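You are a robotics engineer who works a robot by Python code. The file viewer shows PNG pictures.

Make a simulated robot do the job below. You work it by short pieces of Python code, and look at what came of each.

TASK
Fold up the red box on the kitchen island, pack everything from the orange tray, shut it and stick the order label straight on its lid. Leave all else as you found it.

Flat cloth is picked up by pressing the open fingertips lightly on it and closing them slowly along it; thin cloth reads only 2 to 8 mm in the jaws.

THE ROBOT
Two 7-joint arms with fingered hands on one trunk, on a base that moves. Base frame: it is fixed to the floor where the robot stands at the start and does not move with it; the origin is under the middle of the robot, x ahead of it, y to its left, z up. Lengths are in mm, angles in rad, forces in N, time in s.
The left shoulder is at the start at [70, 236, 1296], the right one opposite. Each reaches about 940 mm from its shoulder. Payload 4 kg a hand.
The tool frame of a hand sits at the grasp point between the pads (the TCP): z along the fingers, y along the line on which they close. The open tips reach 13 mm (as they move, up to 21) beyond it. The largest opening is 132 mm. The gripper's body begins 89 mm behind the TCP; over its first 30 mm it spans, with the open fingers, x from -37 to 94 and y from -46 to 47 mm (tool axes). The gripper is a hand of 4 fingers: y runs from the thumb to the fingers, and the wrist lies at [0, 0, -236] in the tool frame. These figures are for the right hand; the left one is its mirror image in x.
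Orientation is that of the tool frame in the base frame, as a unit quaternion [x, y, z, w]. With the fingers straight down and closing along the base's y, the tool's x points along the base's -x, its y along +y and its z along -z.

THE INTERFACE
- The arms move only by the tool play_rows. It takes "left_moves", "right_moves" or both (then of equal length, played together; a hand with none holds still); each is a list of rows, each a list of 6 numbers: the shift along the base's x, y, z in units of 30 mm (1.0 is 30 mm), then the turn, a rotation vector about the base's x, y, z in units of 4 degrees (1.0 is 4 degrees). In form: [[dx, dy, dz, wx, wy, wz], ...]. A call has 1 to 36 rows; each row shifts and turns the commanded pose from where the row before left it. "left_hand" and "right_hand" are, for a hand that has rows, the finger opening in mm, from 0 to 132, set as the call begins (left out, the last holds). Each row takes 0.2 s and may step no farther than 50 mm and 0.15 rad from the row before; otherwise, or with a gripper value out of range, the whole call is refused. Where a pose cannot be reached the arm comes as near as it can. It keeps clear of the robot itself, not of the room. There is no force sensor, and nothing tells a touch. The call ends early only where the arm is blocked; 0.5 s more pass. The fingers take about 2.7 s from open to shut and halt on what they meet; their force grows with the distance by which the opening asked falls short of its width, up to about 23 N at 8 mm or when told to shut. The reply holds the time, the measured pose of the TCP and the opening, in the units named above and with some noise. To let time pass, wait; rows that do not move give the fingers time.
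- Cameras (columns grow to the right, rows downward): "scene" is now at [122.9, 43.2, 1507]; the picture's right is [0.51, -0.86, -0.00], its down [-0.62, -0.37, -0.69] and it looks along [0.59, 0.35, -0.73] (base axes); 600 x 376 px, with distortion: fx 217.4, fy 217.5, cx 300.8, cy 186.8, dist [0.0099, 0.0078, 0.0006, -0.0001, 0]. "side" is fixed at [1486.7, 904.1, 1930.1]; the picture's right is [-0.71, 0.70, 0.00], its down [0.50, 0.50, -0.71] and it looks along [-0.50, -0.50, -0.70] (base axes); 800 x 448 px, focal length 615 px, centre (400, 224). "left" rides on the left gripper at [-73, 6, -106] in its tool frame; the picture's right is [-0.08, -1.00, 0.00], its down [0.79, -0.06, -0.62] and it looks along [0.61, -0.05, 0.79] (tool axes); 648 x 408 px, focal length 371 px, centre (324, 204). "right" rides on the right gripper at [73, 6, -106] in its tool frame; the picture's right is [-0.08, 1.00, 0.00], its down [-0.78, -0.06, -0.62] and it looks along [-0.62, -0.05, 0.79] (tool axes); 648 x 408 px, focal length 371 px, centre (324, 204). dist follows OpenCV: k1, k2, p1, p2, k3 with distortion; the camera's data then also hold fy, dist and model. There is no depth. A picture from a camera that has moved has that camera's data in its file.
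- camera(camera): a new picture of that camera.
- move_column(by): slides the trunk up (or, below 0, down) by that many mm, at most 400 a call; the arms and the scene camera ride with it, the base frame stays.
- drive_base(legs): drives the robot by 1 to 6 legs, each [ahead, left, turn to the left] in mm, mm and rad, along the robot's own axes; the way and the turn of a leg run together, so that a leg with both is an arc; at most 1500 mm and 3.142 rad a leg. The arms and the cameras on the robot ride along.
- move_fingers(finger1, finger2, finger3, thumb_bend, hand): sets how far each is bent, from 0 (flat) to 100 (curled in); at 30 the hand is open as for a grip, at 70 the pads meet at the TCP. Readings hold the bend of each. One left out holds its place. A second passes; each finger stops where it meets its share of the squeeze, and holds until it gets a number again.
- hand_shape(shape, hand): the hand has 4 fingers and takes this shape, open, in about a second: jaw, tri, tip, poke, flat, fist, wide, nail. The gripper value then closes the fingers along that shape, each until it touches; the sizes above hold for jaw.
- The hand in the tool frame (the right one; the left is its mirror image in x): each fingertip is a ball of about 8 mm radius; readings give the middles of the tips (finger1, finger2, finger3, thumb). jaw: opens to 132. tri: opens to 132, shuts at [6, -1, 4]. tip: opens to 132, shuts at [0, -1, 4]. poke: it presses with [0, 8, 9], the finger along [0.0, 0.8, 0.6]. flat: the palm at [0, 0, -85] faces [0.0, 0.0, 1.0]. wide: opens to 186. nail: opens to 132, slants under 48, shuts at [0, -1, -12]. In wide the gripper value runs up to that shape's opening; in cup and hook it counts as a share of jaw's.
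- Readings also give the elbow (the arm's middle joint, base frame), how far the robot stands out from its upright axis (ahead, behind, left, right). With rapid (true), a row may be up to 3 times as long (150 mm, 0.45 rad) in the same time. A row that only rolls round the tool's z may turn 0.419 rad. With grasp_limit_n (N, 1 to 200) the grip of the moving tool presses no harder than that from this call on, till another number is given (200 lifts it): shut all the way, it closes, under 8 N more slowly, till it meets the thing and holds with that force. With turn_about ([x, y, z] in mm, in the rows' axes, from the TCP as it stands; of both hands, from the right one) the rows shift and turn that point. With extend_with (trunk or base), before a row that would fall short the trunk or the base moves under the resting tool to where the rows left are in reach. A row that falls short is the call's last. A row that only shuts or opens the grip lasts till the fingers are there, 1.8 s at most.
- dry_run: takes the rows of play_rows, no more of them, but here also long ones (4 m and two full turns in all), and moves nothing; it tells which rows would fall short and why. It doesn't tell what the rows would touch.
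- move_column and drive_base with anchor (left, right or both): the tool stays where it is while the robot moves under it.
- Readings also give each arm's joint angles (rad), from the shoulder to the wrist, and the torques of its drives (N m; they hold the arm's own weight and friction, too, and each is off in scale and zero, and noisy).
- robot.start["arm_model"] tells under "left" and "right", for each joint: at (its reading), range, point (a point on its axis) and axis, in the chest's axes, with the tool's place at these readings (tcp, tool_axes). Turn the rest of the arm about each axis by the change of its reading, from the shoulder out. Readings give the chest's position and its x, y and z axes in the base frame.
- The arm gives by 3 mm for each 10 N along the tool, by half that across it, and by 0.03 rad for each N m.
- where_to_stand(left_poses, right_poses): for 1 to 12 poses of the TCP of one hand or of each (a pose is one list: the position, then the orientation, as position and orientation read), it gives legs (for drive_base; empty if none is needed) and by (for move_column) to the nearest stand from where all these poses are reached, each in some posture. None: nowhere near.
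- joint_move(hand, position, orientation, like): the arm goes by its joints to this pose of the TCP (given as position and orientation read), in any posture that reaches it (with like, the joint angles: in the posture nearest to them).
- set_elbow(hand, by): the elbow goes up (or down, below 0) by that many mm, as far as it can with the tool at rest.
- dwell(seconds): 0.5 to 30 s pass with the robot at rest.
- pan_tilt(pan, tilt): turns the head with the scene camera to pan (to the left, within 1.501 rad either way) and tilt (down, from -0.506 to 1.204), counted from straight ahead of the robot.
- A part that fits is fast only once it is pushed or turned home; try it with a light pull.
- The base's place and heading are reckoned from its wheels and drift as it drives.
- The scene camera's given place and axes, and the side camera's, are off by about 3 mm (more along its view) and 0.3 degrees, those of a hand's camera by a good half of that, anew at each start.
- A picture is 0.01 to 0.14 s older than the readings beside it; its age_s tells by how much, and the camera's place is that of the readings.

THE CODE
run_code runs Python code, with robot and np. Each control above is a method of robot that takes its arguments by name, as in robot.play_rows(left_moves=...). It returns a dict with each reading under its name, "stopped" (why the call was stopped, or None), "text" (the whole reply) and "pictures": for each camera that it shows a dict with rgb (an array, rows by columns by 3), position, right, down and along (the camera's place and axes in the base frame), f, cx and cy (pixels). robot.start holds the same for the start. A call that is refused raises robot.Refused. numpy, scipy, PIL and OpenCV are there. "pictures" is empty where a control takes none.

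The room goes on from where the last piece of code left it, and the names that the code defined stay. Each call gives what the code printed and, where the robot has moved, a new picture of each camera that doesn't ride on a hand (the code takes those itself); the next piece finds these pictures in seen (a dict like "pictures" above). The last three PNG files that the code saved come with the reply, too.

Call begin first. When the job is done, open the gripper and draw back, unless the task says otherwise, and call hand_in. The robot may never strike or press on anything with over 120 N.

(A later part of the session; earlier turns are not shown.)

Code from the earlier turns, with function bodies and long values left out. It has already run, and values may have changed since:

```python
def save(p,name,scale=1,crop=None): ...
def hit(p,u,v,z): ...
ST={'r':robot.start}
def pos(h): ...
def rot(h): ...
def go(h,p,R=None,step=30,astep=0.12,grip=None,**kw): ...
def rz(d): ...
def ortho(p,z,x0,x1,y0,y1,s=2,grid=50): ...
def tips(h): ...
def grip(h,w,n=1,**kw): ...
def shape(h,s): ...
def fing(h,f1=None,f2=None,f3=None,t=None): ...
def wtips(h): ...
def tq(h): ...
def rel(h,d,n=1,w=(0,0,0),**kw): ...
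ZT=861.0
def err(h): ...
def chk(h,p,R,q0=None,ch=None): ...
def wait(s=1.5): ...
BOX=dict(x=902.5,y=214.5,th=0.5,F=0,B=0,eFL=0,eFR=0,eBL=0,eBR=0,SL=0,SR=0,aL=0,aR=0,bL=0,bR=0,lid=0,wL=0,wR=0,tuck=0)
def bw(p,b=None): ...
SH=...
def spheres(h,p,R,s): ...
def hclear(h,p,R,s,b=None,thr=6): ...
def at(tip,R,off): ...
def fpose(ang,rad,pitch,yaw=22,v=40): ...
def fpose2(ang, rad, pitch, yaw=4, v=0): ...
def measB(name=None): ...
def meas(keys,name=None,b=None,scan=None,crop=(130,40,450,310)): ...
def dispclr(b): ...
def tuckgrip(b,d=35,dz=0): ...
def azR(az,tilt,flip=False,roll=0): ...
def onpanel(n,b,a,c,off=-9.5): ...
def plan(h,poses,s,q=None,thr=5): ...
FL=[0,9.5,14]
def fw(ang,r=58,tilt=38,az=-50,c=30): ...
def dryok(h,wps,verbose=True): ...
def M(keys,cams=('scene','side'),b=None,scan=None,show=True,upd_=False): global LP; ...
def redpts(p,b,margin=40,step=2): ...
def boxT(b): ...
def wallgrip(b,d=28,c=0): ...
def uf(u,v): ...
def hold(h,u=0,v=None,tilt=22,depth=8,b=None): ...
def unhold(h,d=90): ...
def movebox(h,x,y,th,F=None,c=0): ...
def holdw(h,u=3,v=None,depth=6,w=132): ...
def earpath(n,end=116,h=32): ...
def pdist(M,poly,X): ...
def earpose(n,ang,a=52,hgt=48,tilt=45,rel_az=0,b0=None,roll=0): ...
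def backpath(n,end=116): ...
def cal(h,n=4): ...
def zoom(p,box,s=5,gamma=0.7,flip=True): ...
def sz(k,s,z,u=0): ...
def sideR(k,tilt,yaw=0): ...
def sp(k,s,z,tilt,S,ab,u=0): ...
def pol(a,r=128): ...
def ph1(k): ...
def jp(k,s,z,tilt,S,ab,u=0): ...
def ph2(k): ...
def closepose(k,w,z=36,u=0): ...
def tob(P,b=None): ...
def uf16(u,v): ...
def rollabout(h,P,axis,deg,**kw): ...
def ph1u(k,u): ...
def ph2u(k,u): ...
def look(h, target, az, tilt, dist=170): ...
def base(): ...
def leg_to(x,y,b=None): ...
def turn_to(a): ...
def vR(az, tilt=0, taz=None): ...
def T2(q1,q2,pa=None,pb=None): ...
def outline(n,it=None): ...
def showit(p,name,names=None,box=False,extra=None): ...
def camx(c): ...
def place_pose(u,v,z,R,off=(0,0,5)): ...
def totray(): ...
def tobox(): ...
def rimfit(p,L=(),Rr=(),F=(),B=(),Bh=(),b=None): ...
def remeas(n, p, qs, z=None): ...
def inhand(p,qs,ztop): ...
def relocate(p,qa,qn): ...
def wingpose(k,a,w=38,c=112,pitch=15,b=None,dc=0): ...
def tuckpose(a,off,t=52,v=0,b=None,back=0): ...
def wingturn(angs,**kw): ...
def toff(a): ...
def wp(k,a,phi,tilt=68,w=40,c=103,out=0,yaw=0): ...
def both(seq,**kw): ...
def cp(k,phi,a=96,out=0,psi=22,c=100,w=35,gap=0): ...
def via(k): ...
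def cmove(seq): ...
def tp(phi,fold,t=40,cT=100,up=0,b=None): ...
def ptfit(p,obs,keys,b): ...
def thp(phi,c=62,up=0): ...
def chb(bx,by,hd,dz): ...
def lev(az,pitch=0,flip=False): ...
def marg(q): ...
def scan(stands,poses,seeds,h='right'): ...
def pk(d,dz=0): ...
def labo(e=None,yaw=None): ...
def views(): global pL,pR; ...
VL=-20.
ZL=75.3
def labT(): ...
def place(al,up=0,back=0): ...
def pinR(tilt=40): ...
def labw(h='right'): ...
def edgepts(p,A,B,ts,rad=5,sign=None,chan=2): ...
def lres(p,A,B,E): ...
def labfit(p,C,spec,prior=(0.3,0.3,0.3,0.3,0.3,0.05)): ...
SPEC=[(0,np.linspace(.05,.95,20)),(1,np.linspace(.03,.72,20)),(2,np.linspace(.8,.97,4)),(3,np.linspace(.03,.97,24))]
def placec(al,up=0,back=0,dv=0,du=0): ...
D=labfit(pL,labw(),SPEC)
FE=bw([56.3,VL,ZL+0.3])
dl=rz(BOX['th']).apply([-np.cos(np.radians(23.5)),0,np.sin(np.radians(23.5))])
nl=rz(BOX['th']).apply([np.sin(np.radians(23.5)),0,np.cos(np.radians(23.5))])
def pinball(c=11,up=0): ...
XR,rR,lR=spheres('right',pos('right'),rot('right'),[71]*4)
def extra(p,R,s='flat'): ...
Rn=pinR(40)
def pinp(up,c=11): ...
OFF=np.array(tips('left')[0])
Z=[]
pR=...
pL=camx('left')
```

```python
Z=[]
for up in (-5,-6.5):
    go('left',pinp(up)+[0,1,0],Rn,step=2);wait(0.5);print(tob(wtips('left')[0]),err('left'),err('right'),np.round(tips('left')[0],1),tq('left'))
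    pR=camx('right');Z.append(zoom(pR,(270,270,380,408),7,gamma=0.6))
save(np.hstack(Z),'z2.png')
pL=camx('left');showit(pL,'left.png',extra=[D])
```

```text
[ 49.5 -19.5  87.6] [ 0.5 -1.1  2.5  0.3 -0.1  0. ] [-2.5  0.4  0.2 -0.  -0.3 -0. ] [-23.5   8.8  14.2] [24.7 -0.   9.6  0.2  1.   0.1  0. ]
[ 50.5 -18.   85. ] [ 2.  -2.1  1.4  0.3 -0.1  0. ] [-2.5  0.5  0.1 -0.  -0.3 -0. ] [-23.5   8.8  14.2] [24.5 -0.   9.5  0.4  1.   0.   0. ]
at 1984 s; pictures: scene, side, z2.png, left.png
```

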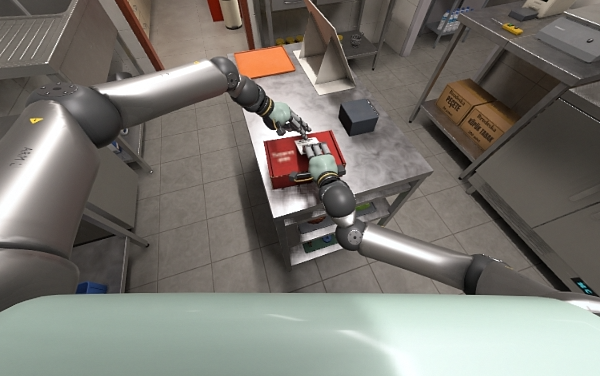

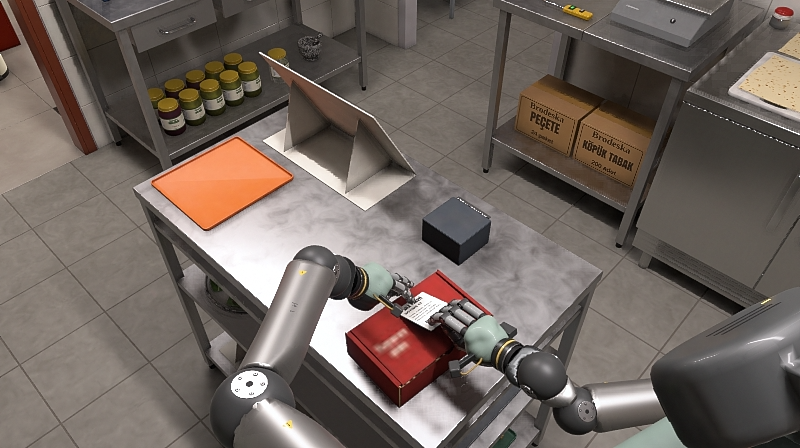

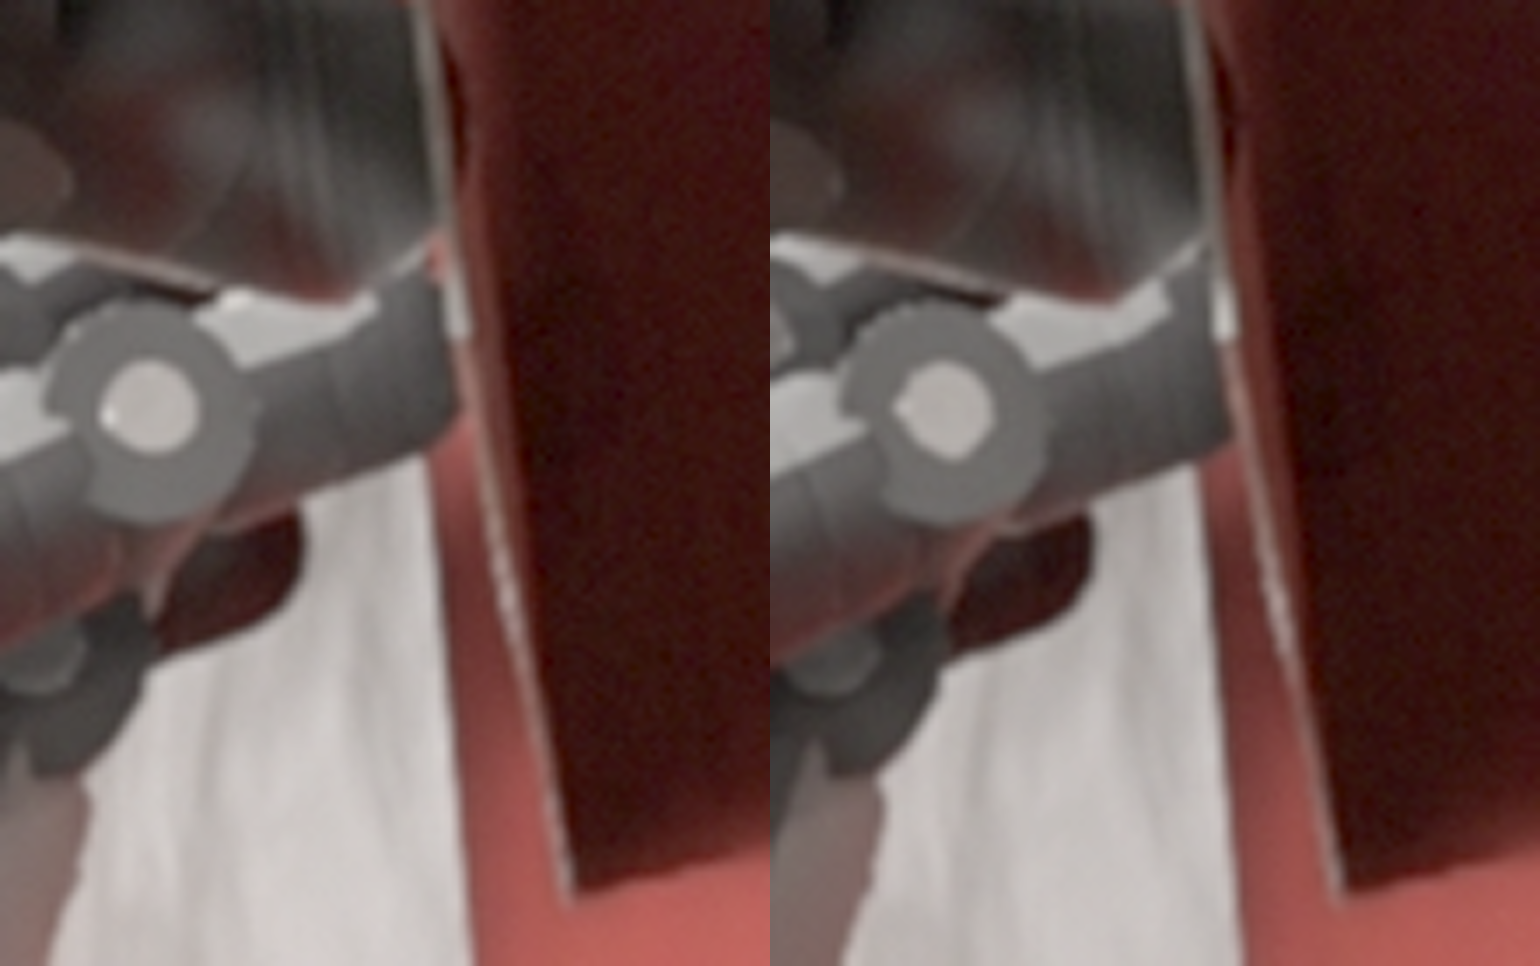

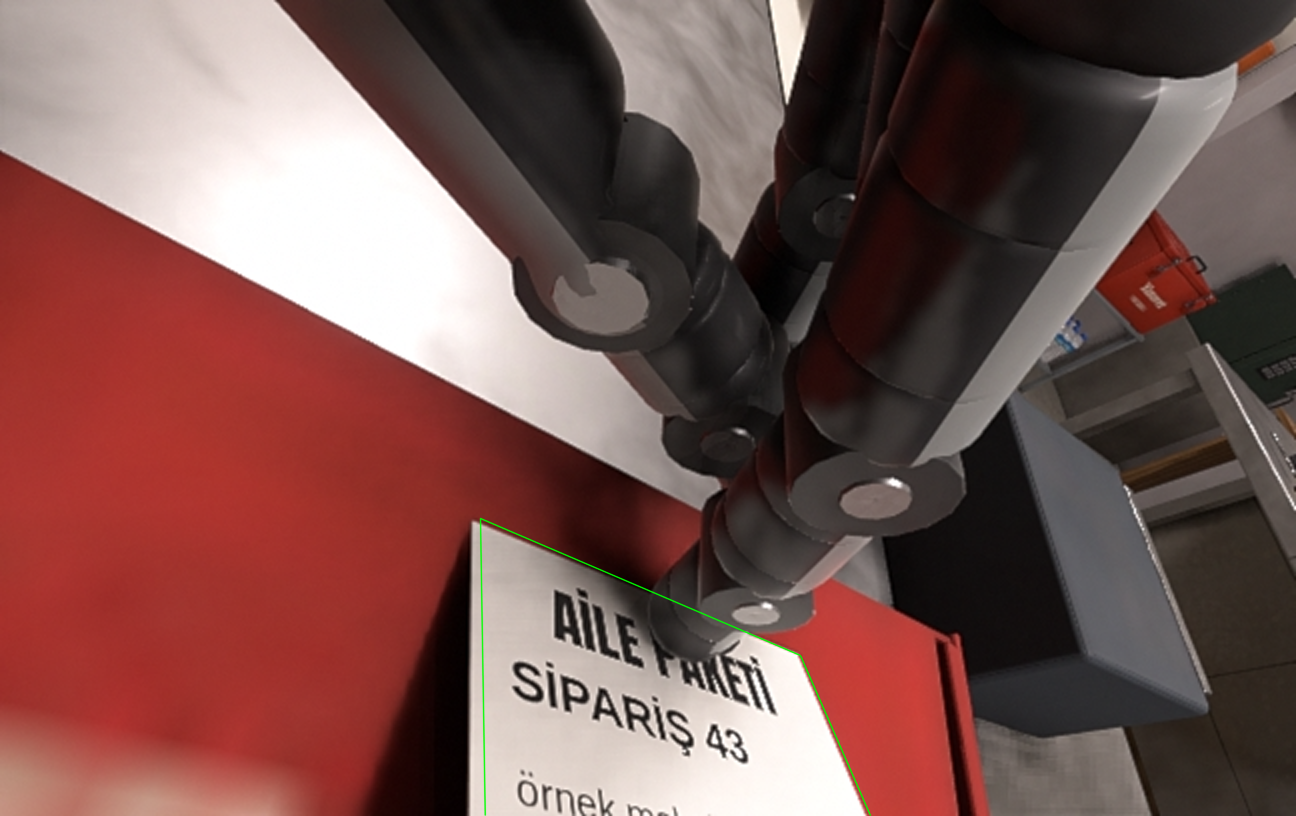

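```python
Z=[Z[-1]];pL0=pL;pR0=pR
go('left',pinp(-8.5)+[0,1.5,0],Rn,step=2);wait(0.7);print(tob(wtips('left')[0]),err('left'),err('right'),np.round(tips('left')[0],1),tq('left'))
pR=camx('right');Z.append(zoom(pR,(270,270,380,408),7,gamma=0.6))
save(np.hstack(Z),'z2.png')
pL=camx('left');save(np.hstack([zoom(x,(280,260,420,380),6,gamma=0.7) for x in (pL0,pL)]),'z1.png')
```

```text
[ 50.  -18.8  84.2] [ 1.2 -2.1  2.6  0.2  0.   0. ] [-2.5  0.6  0.1 -0.  -0.4  0.1] [-23.5   8.8  14.2] [23.8 -0.6  8.9  0.5  0.8 -0.   0. ]
at 1986 s; pictures: scene, side, z2.png, z1.png
```

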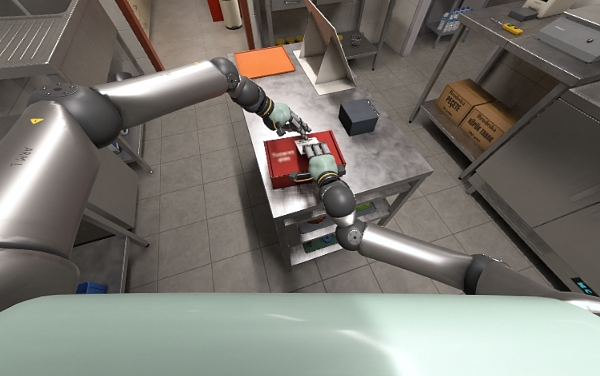

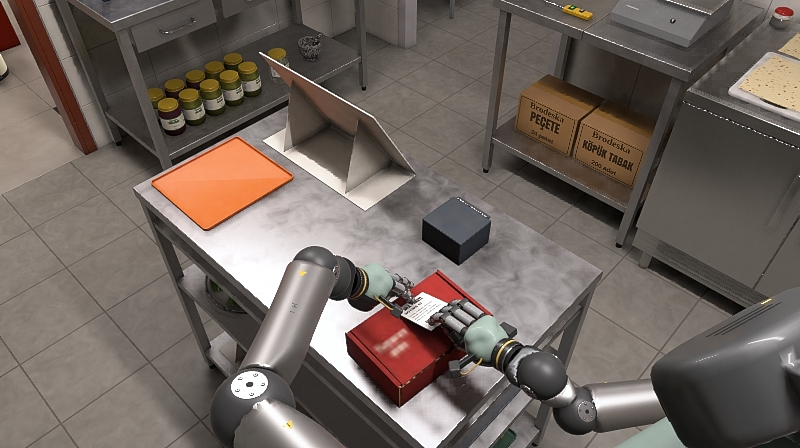

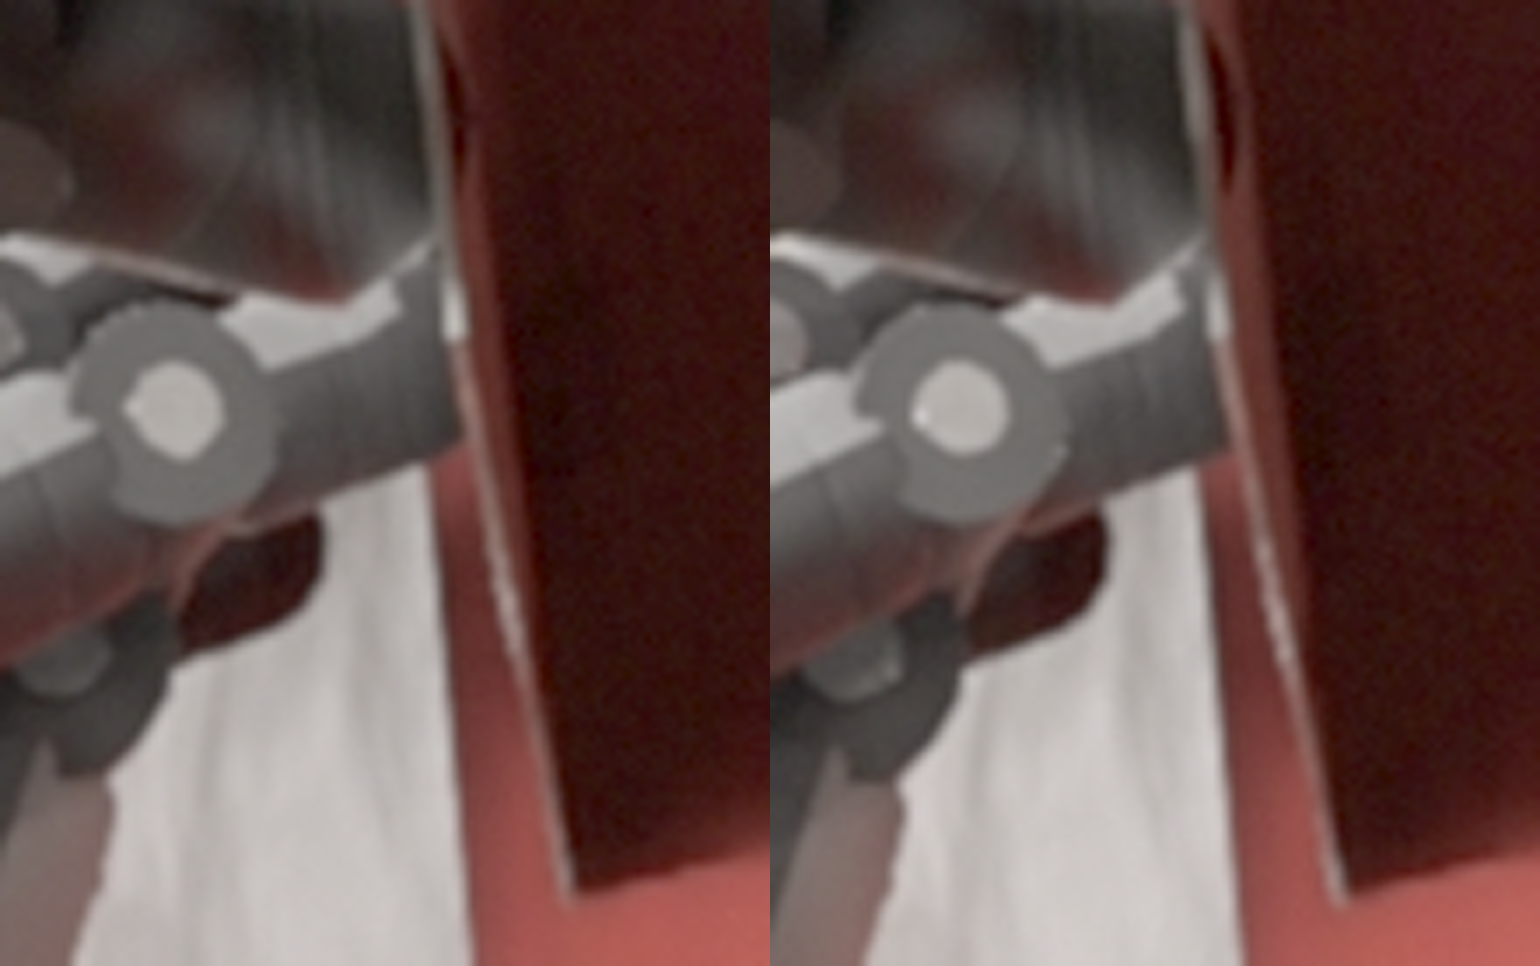

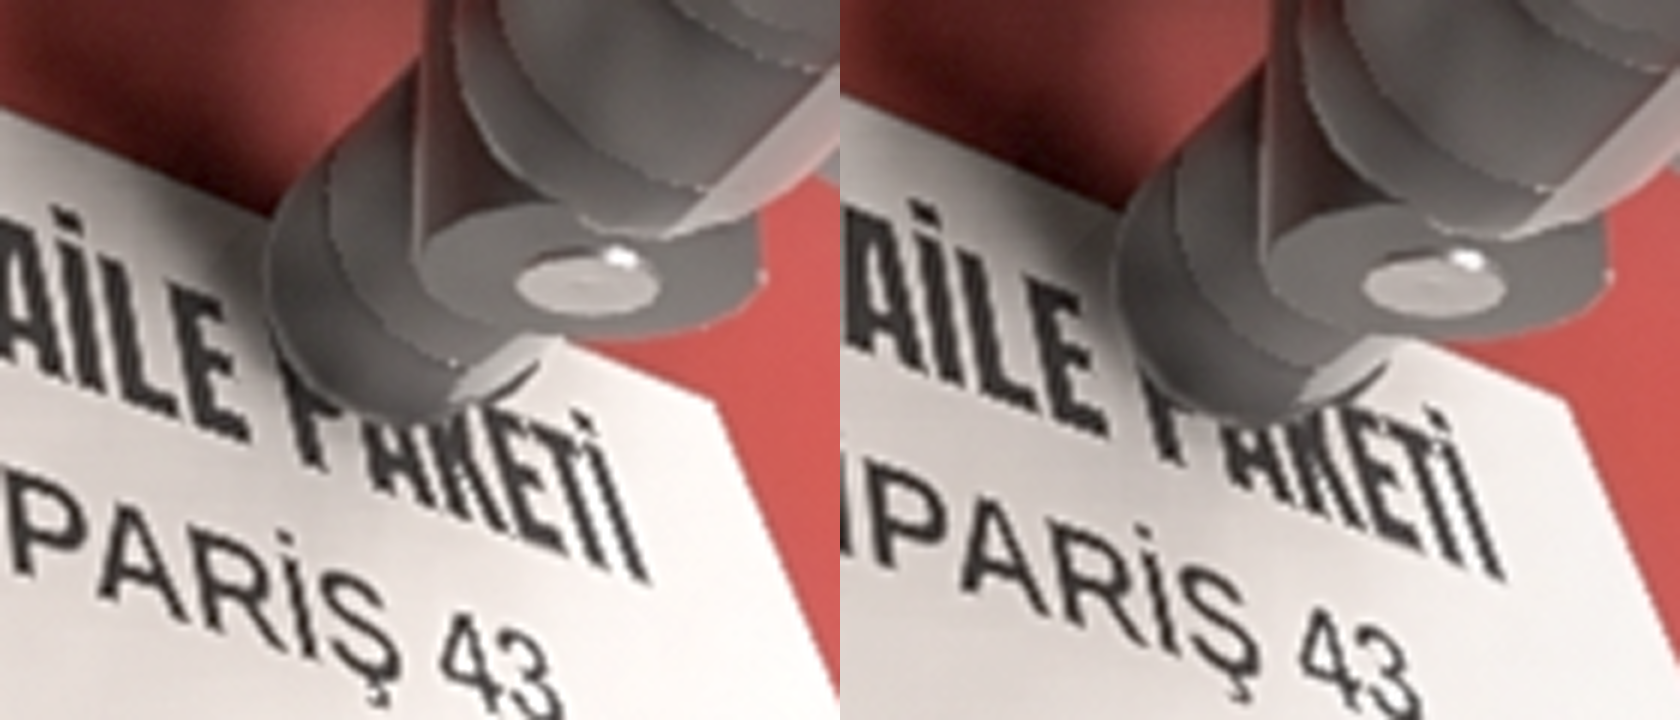

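```python
go('left',pinp(-9.7)+[0,1.5,0],Rn,step=2);wait(0.5);print(tob(wtips('left')[0]),err('left'),tq('left'))
fing('right',52,52,52,70);wait(0.5)
print(ST['r']['right_bend'],np.round(tips('right'),1),tq('left'))
pR=camx('right');save(zoom(pR,(200,120,520,408),4,gamma=0.6),'z2.png')
pL=camx('left');showit(pL,'left.png',extra=[D])
```

```text
[ 49.2 -20.1  84.8] [ 1.2 -1.7  4.   0.3  0.2 -0.1] [22.9 -0.5  8.4  0.9  0.6  0.1 -0. ]
[60.0, 60.0, 61.0, 70.0] [[ 23.3  23.9   6.8]
 [  0.5  24.    5.9]
 [-22.8  23.6   5.3]
 [  0.5  -9.8   3.9]] [24.7 -0.1  9.6  0.5  1.1 -0.   0.1]
at 1989 s; pictures: scene, side, z2.png, left.png
```

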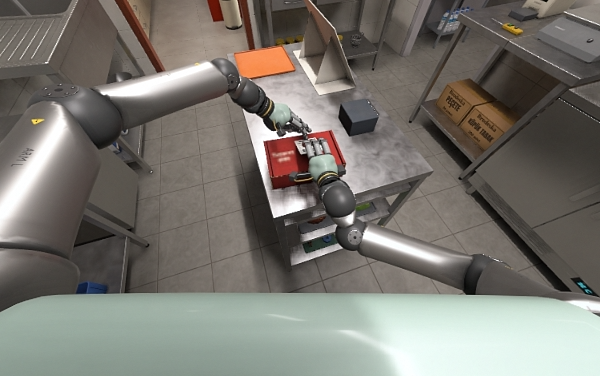

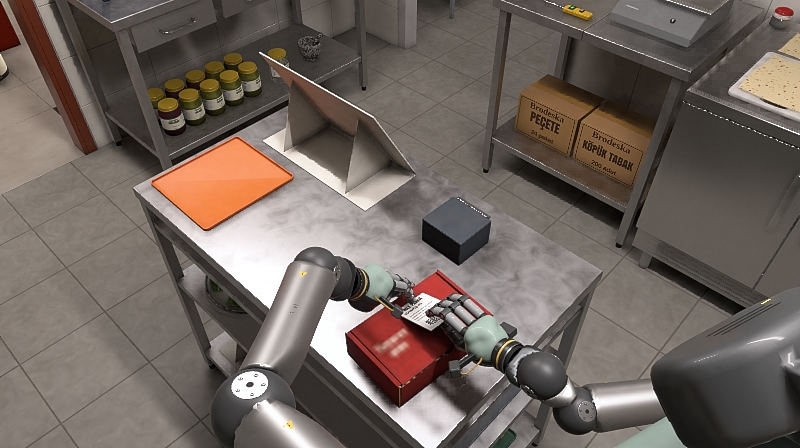

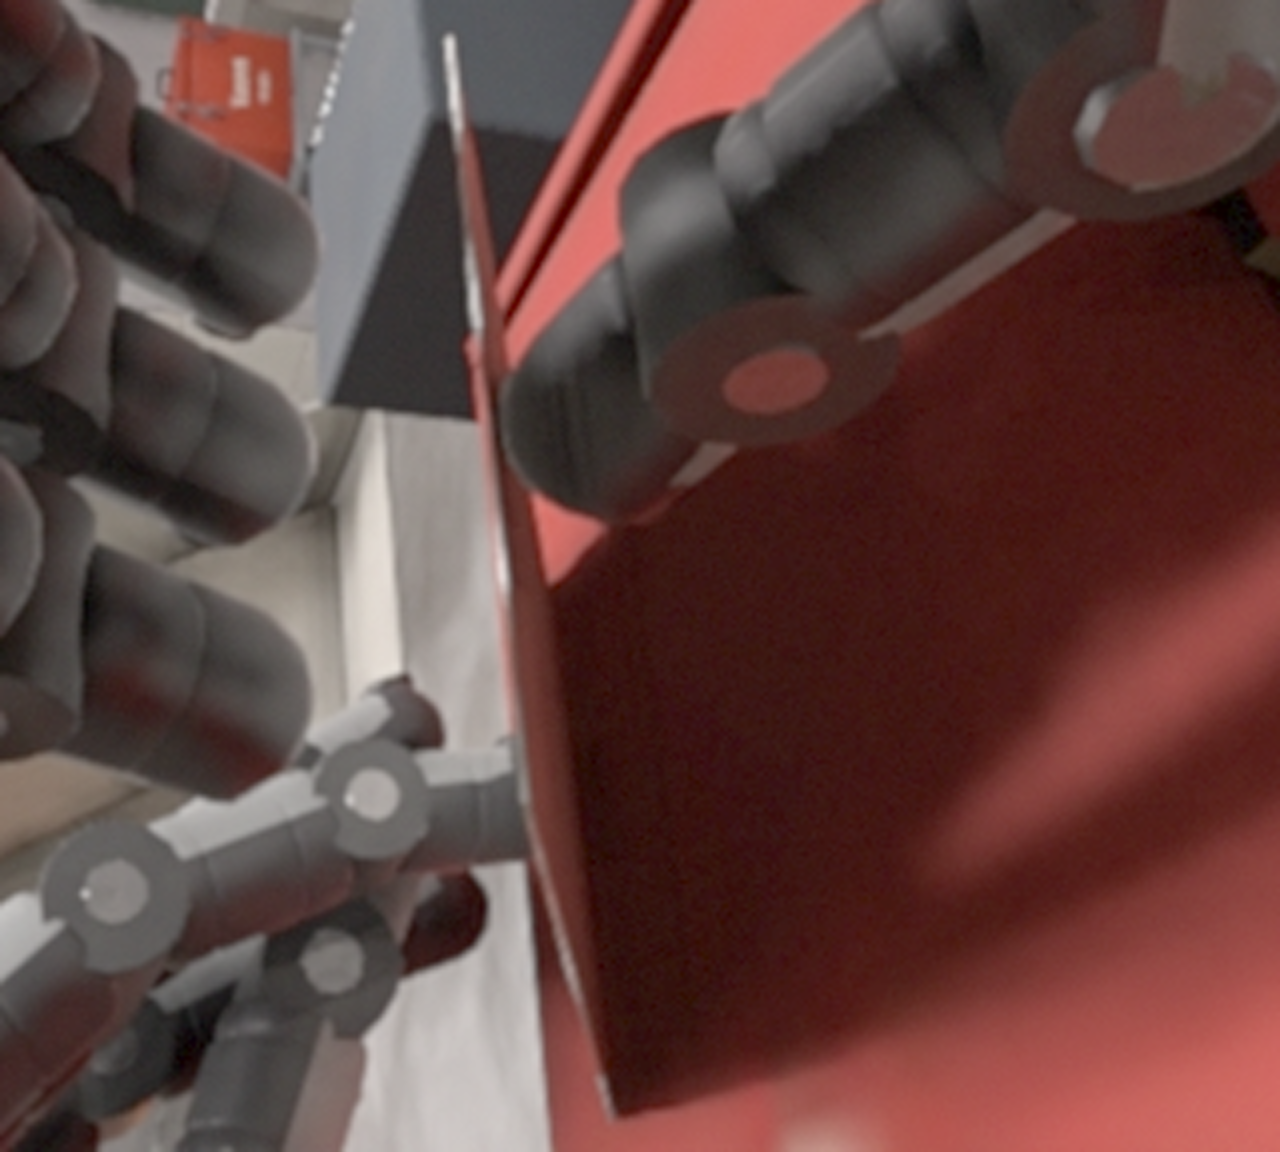

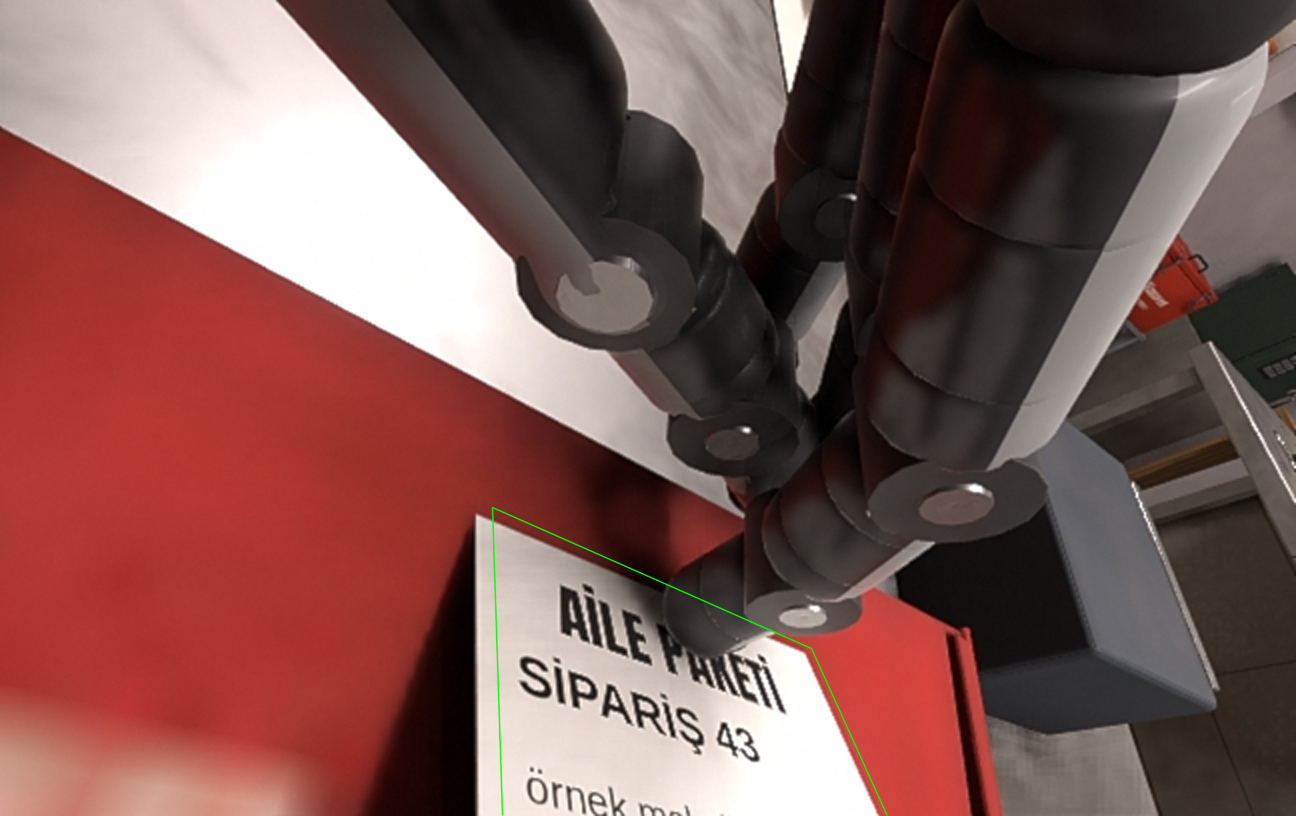

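```python
print(np.round(tips('left'),1),ST['r']['left_bend'],ST['r']['left_shape'],tob(wtips('left')[0]),err('left'))
wait(1.5)
print(np.round(tips('left'),1),ST['r']['left_bend'],ST['r']['left_shape'],tob(wtips('left')[0]),err('left'),tq('left'))
print(np.round(tips('right'),1),ST['r']['right_bend'])
pL=camx('left');showit(pL,'left.png',extra=[D])
pR=camx('right');save(zoom(pR,(200,120,520,408),4,gamma=0.6),'z2.png')
```

```text
[[-23.3  12.5  12.4]
 [  0.8  31.6  16.9]
 [ 23.2   8.8  13.9]
 [ -0.4  22.3   0.6]] [65.0, 52.0, 65.0, 19.0] flat [ 49.  -21.3  86.2] [ 0.4 -0.9  2.1  0.3 -0.1  0. ]
[[-23.4   9.8  14. ]
 [  0.8  31.6  16.9]
 [ 23.2   8.8  13.9]
 [ -0.4  22.3   0.6]] [64.0, 52.0, 65.0, 19.0] flat [ 49.3 -19.7  83.6] [ 1.  -1.3  2.4  0.3  0.1  0.1] [22.7  0.6  8.3  0.6  0.5 -0.1 -0. ]
[[ 22.6  37.8   5. ]
 [  0.   37.2   6. ]
 [-24.1  37.1   5.3]
 [  0.5  -9.8   3.9]] [52.0, 52.0, 52.0, 70.0]
at 1990 s; pictures: scene, side, left.png, z2.png
```

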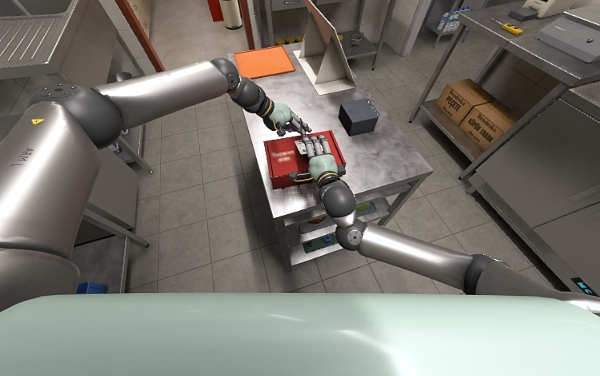

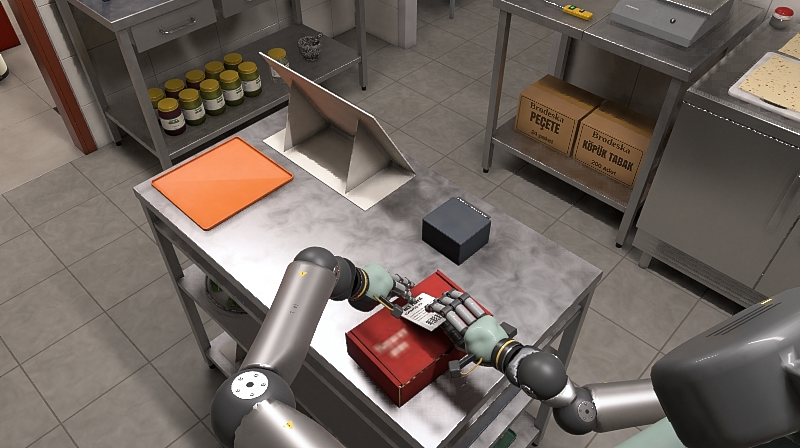

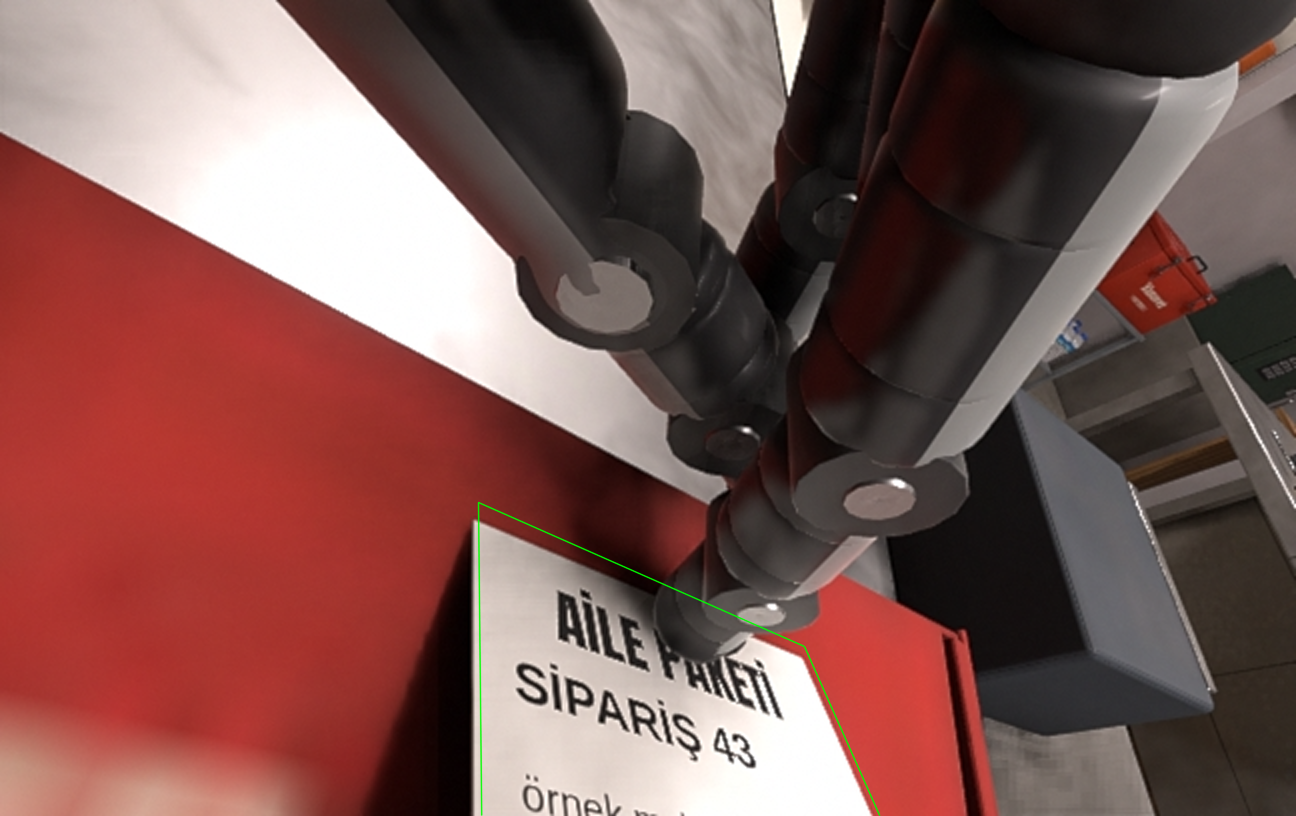

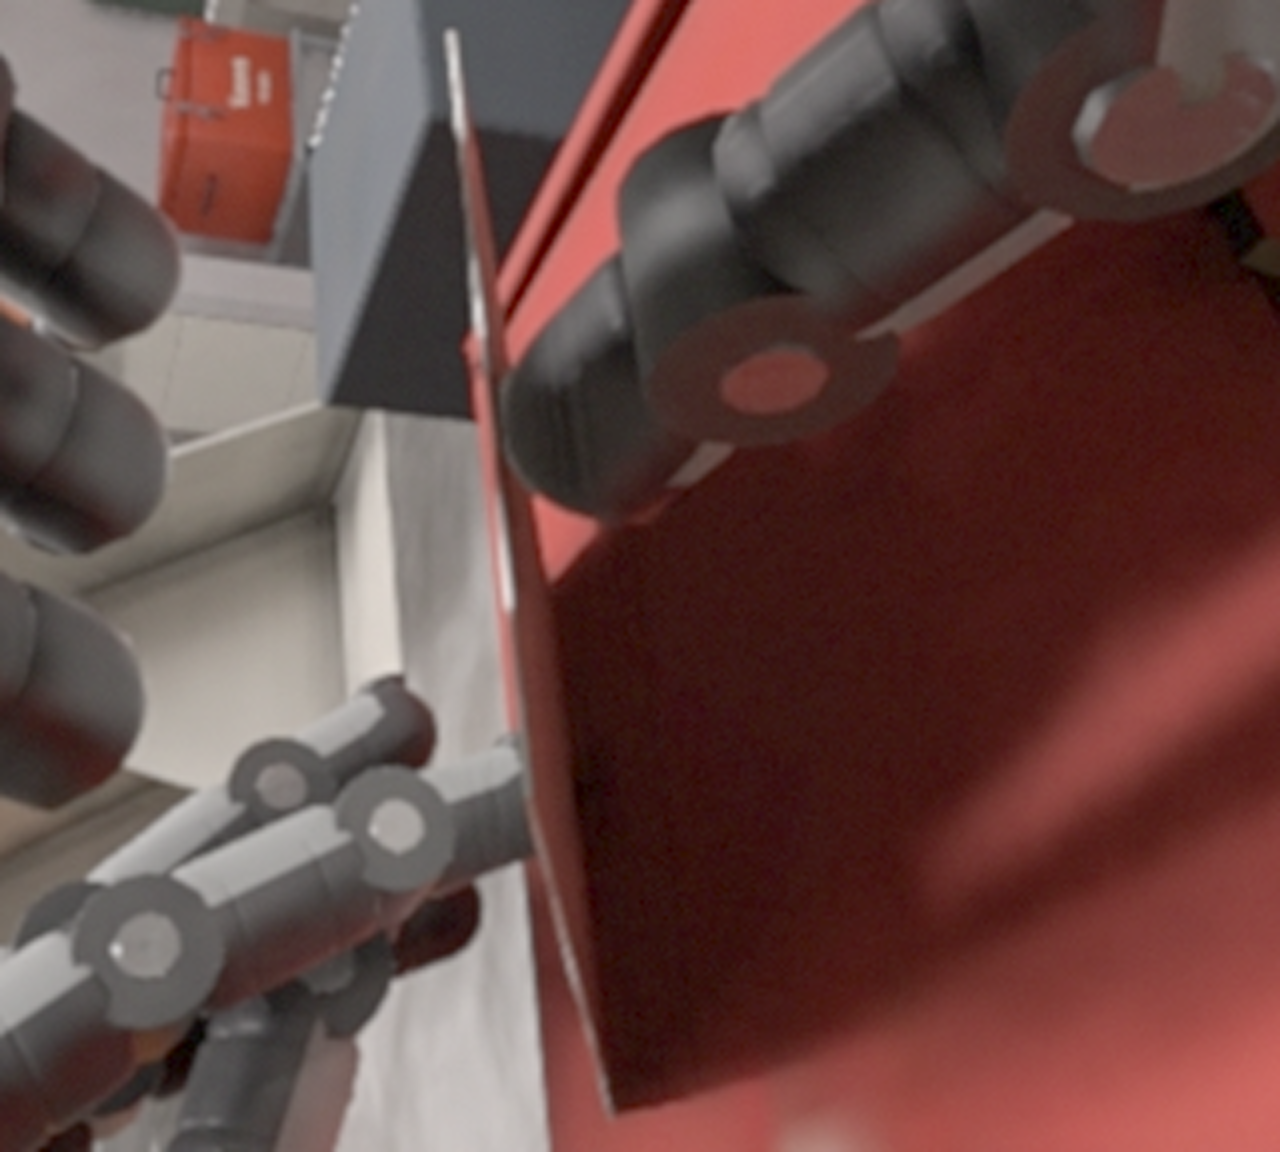

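```python
bk=rz(BOX['th']).apply([-1,0,0])
rel('right',bk*8+[0,0,1],5);print(tq('left'))
z0=zoom(camx('right'),(200,120,520,408),2,gamma=0.6)
rel('right',bk*18+[0,0,0],8);wait(0.5);print(tq('left'))
z1=zoom(camx('right'),(200,120,520,408),2,gamma=0.6)
save(np.hstack([z0,z1]),'z2.png')
pL=camx('left');showit(pL,'left.png',extra=[labo(bw([-58,VL,74.5]),BOX['th'])])
```

```text
[23.  -0.4  8.3  0.2  0.5 -0.1  0. ]
[23.9 -0.4  9.3  0.2  1.  -0.1  0. ]
at 1994 s; pictures: scene, side, z2.png, left.png
```

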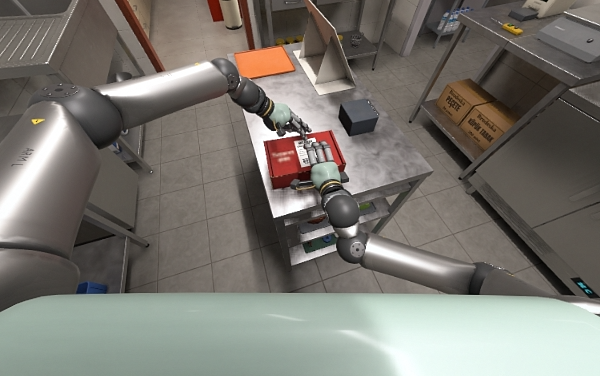

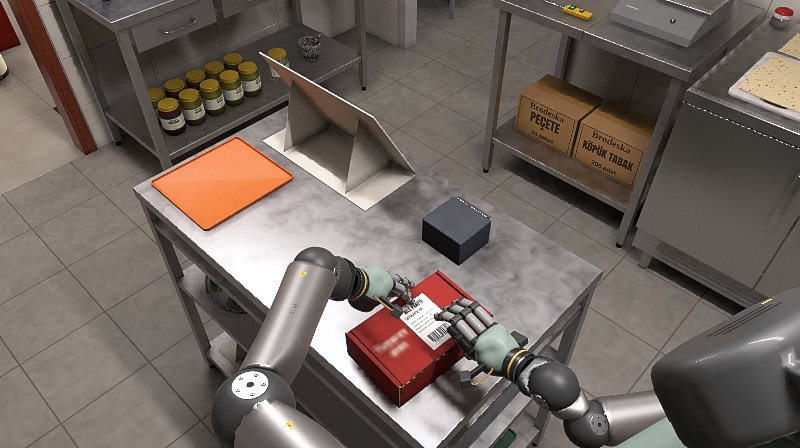

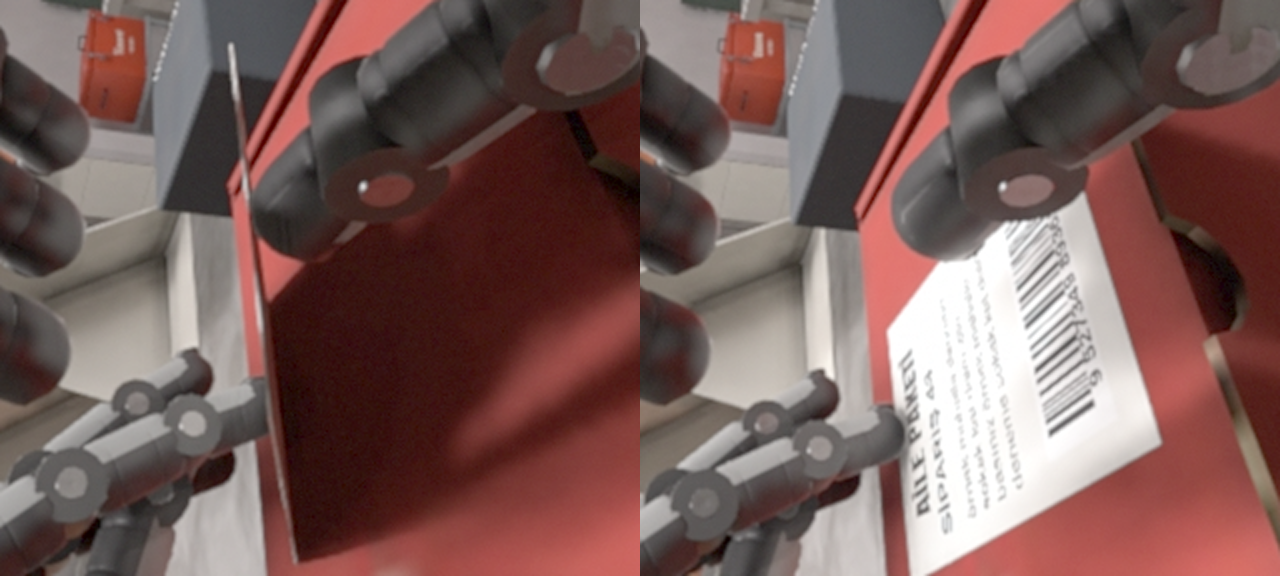

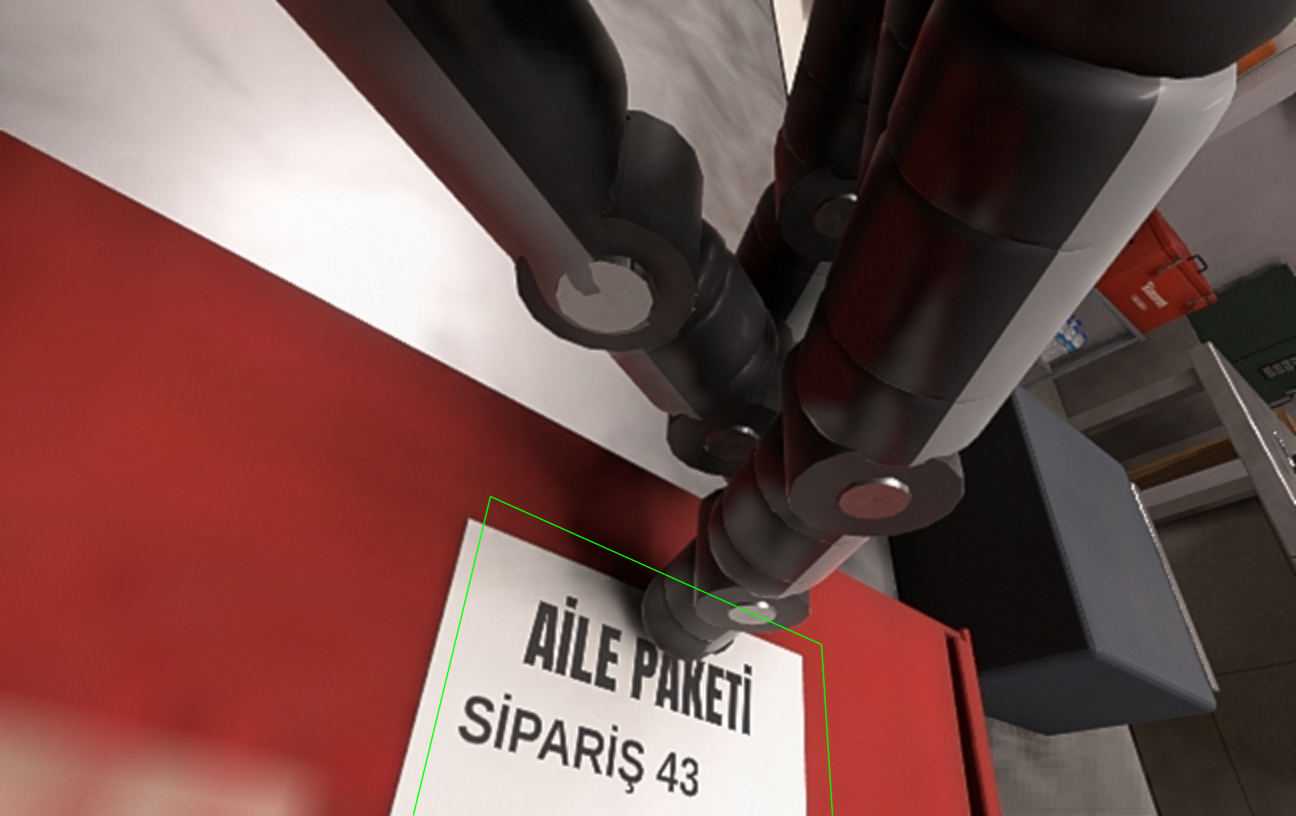

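```python
rel('right',bk*30+[0,0,20],3);rel('right',bk*20+[-60,0,70],4)
rel('left',[0,0,15],3);rel('left',[40,0,90],4)
shape('left','jaw');grip('left',132,2)
p,R=look('left',(930,405,940),180,-12,305);go('left',p,R);wait(1)
pL=camx('left');save(zoom(pL,(0,0,648,408),2,gamma=0.9),'left.png')
save(ortho(pL,ZT+74.5,795,1075,300,510,s=4,grid=20),'o1.png')
def measure(p):
    C=labo(bw([-58,VL,74.0]),BOX['th']);out={}
    for nm,i in (('left',0),('far',1),('right',2),('near',3)):
        E=edgepts(p,C[i],C[i+1],np.linspace(.06,.94,30),rad=8);W=np.array([tob(hit(p,u,v,ZT+74))[:2] for u,v in E])
        a,b=(W[:,0],W[:,1]) if i%2==0 else (W[:,1],W[:,0]);c=np.polyfit(a,b,1);out[nm]=(round(np.degrees(np.arctan(c[0]))*(1 if i%2==0 else -1),2),round(b.mean(),1),len(a),round(np.std(np.polyval(c,a)-b),2))
    E=edgepts(p,bw([78.5,110,75]),bw([78.5,-110,75]),np.linspace(0,1,30));W=np.array([tob(hit(p,u,v,ZT+75))[:2] for u,v in E]);c=np.polyfit(W[:,1],W[:,0],1);out['boxback']=(round(-np.degrees(np.arctan(c[0])),2),round(c[1],1))
    print({k:tuple(map(float,v)) for k,v in out.items()})
measure(pL)
```

```text
{'left': (-0.2, 18.8, 30.0, 0.13), 'far': (0.64, 55.5, 30.0, 0.1), 'right': (-0.7, -57.6, 30.0, 0.13), 'near': (0.57, -58.5, 30.0, 0.03), 'boxback': (0.15, 79.7)}
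at 2005 s; pictures: scene, side, left.png, o1.png
```

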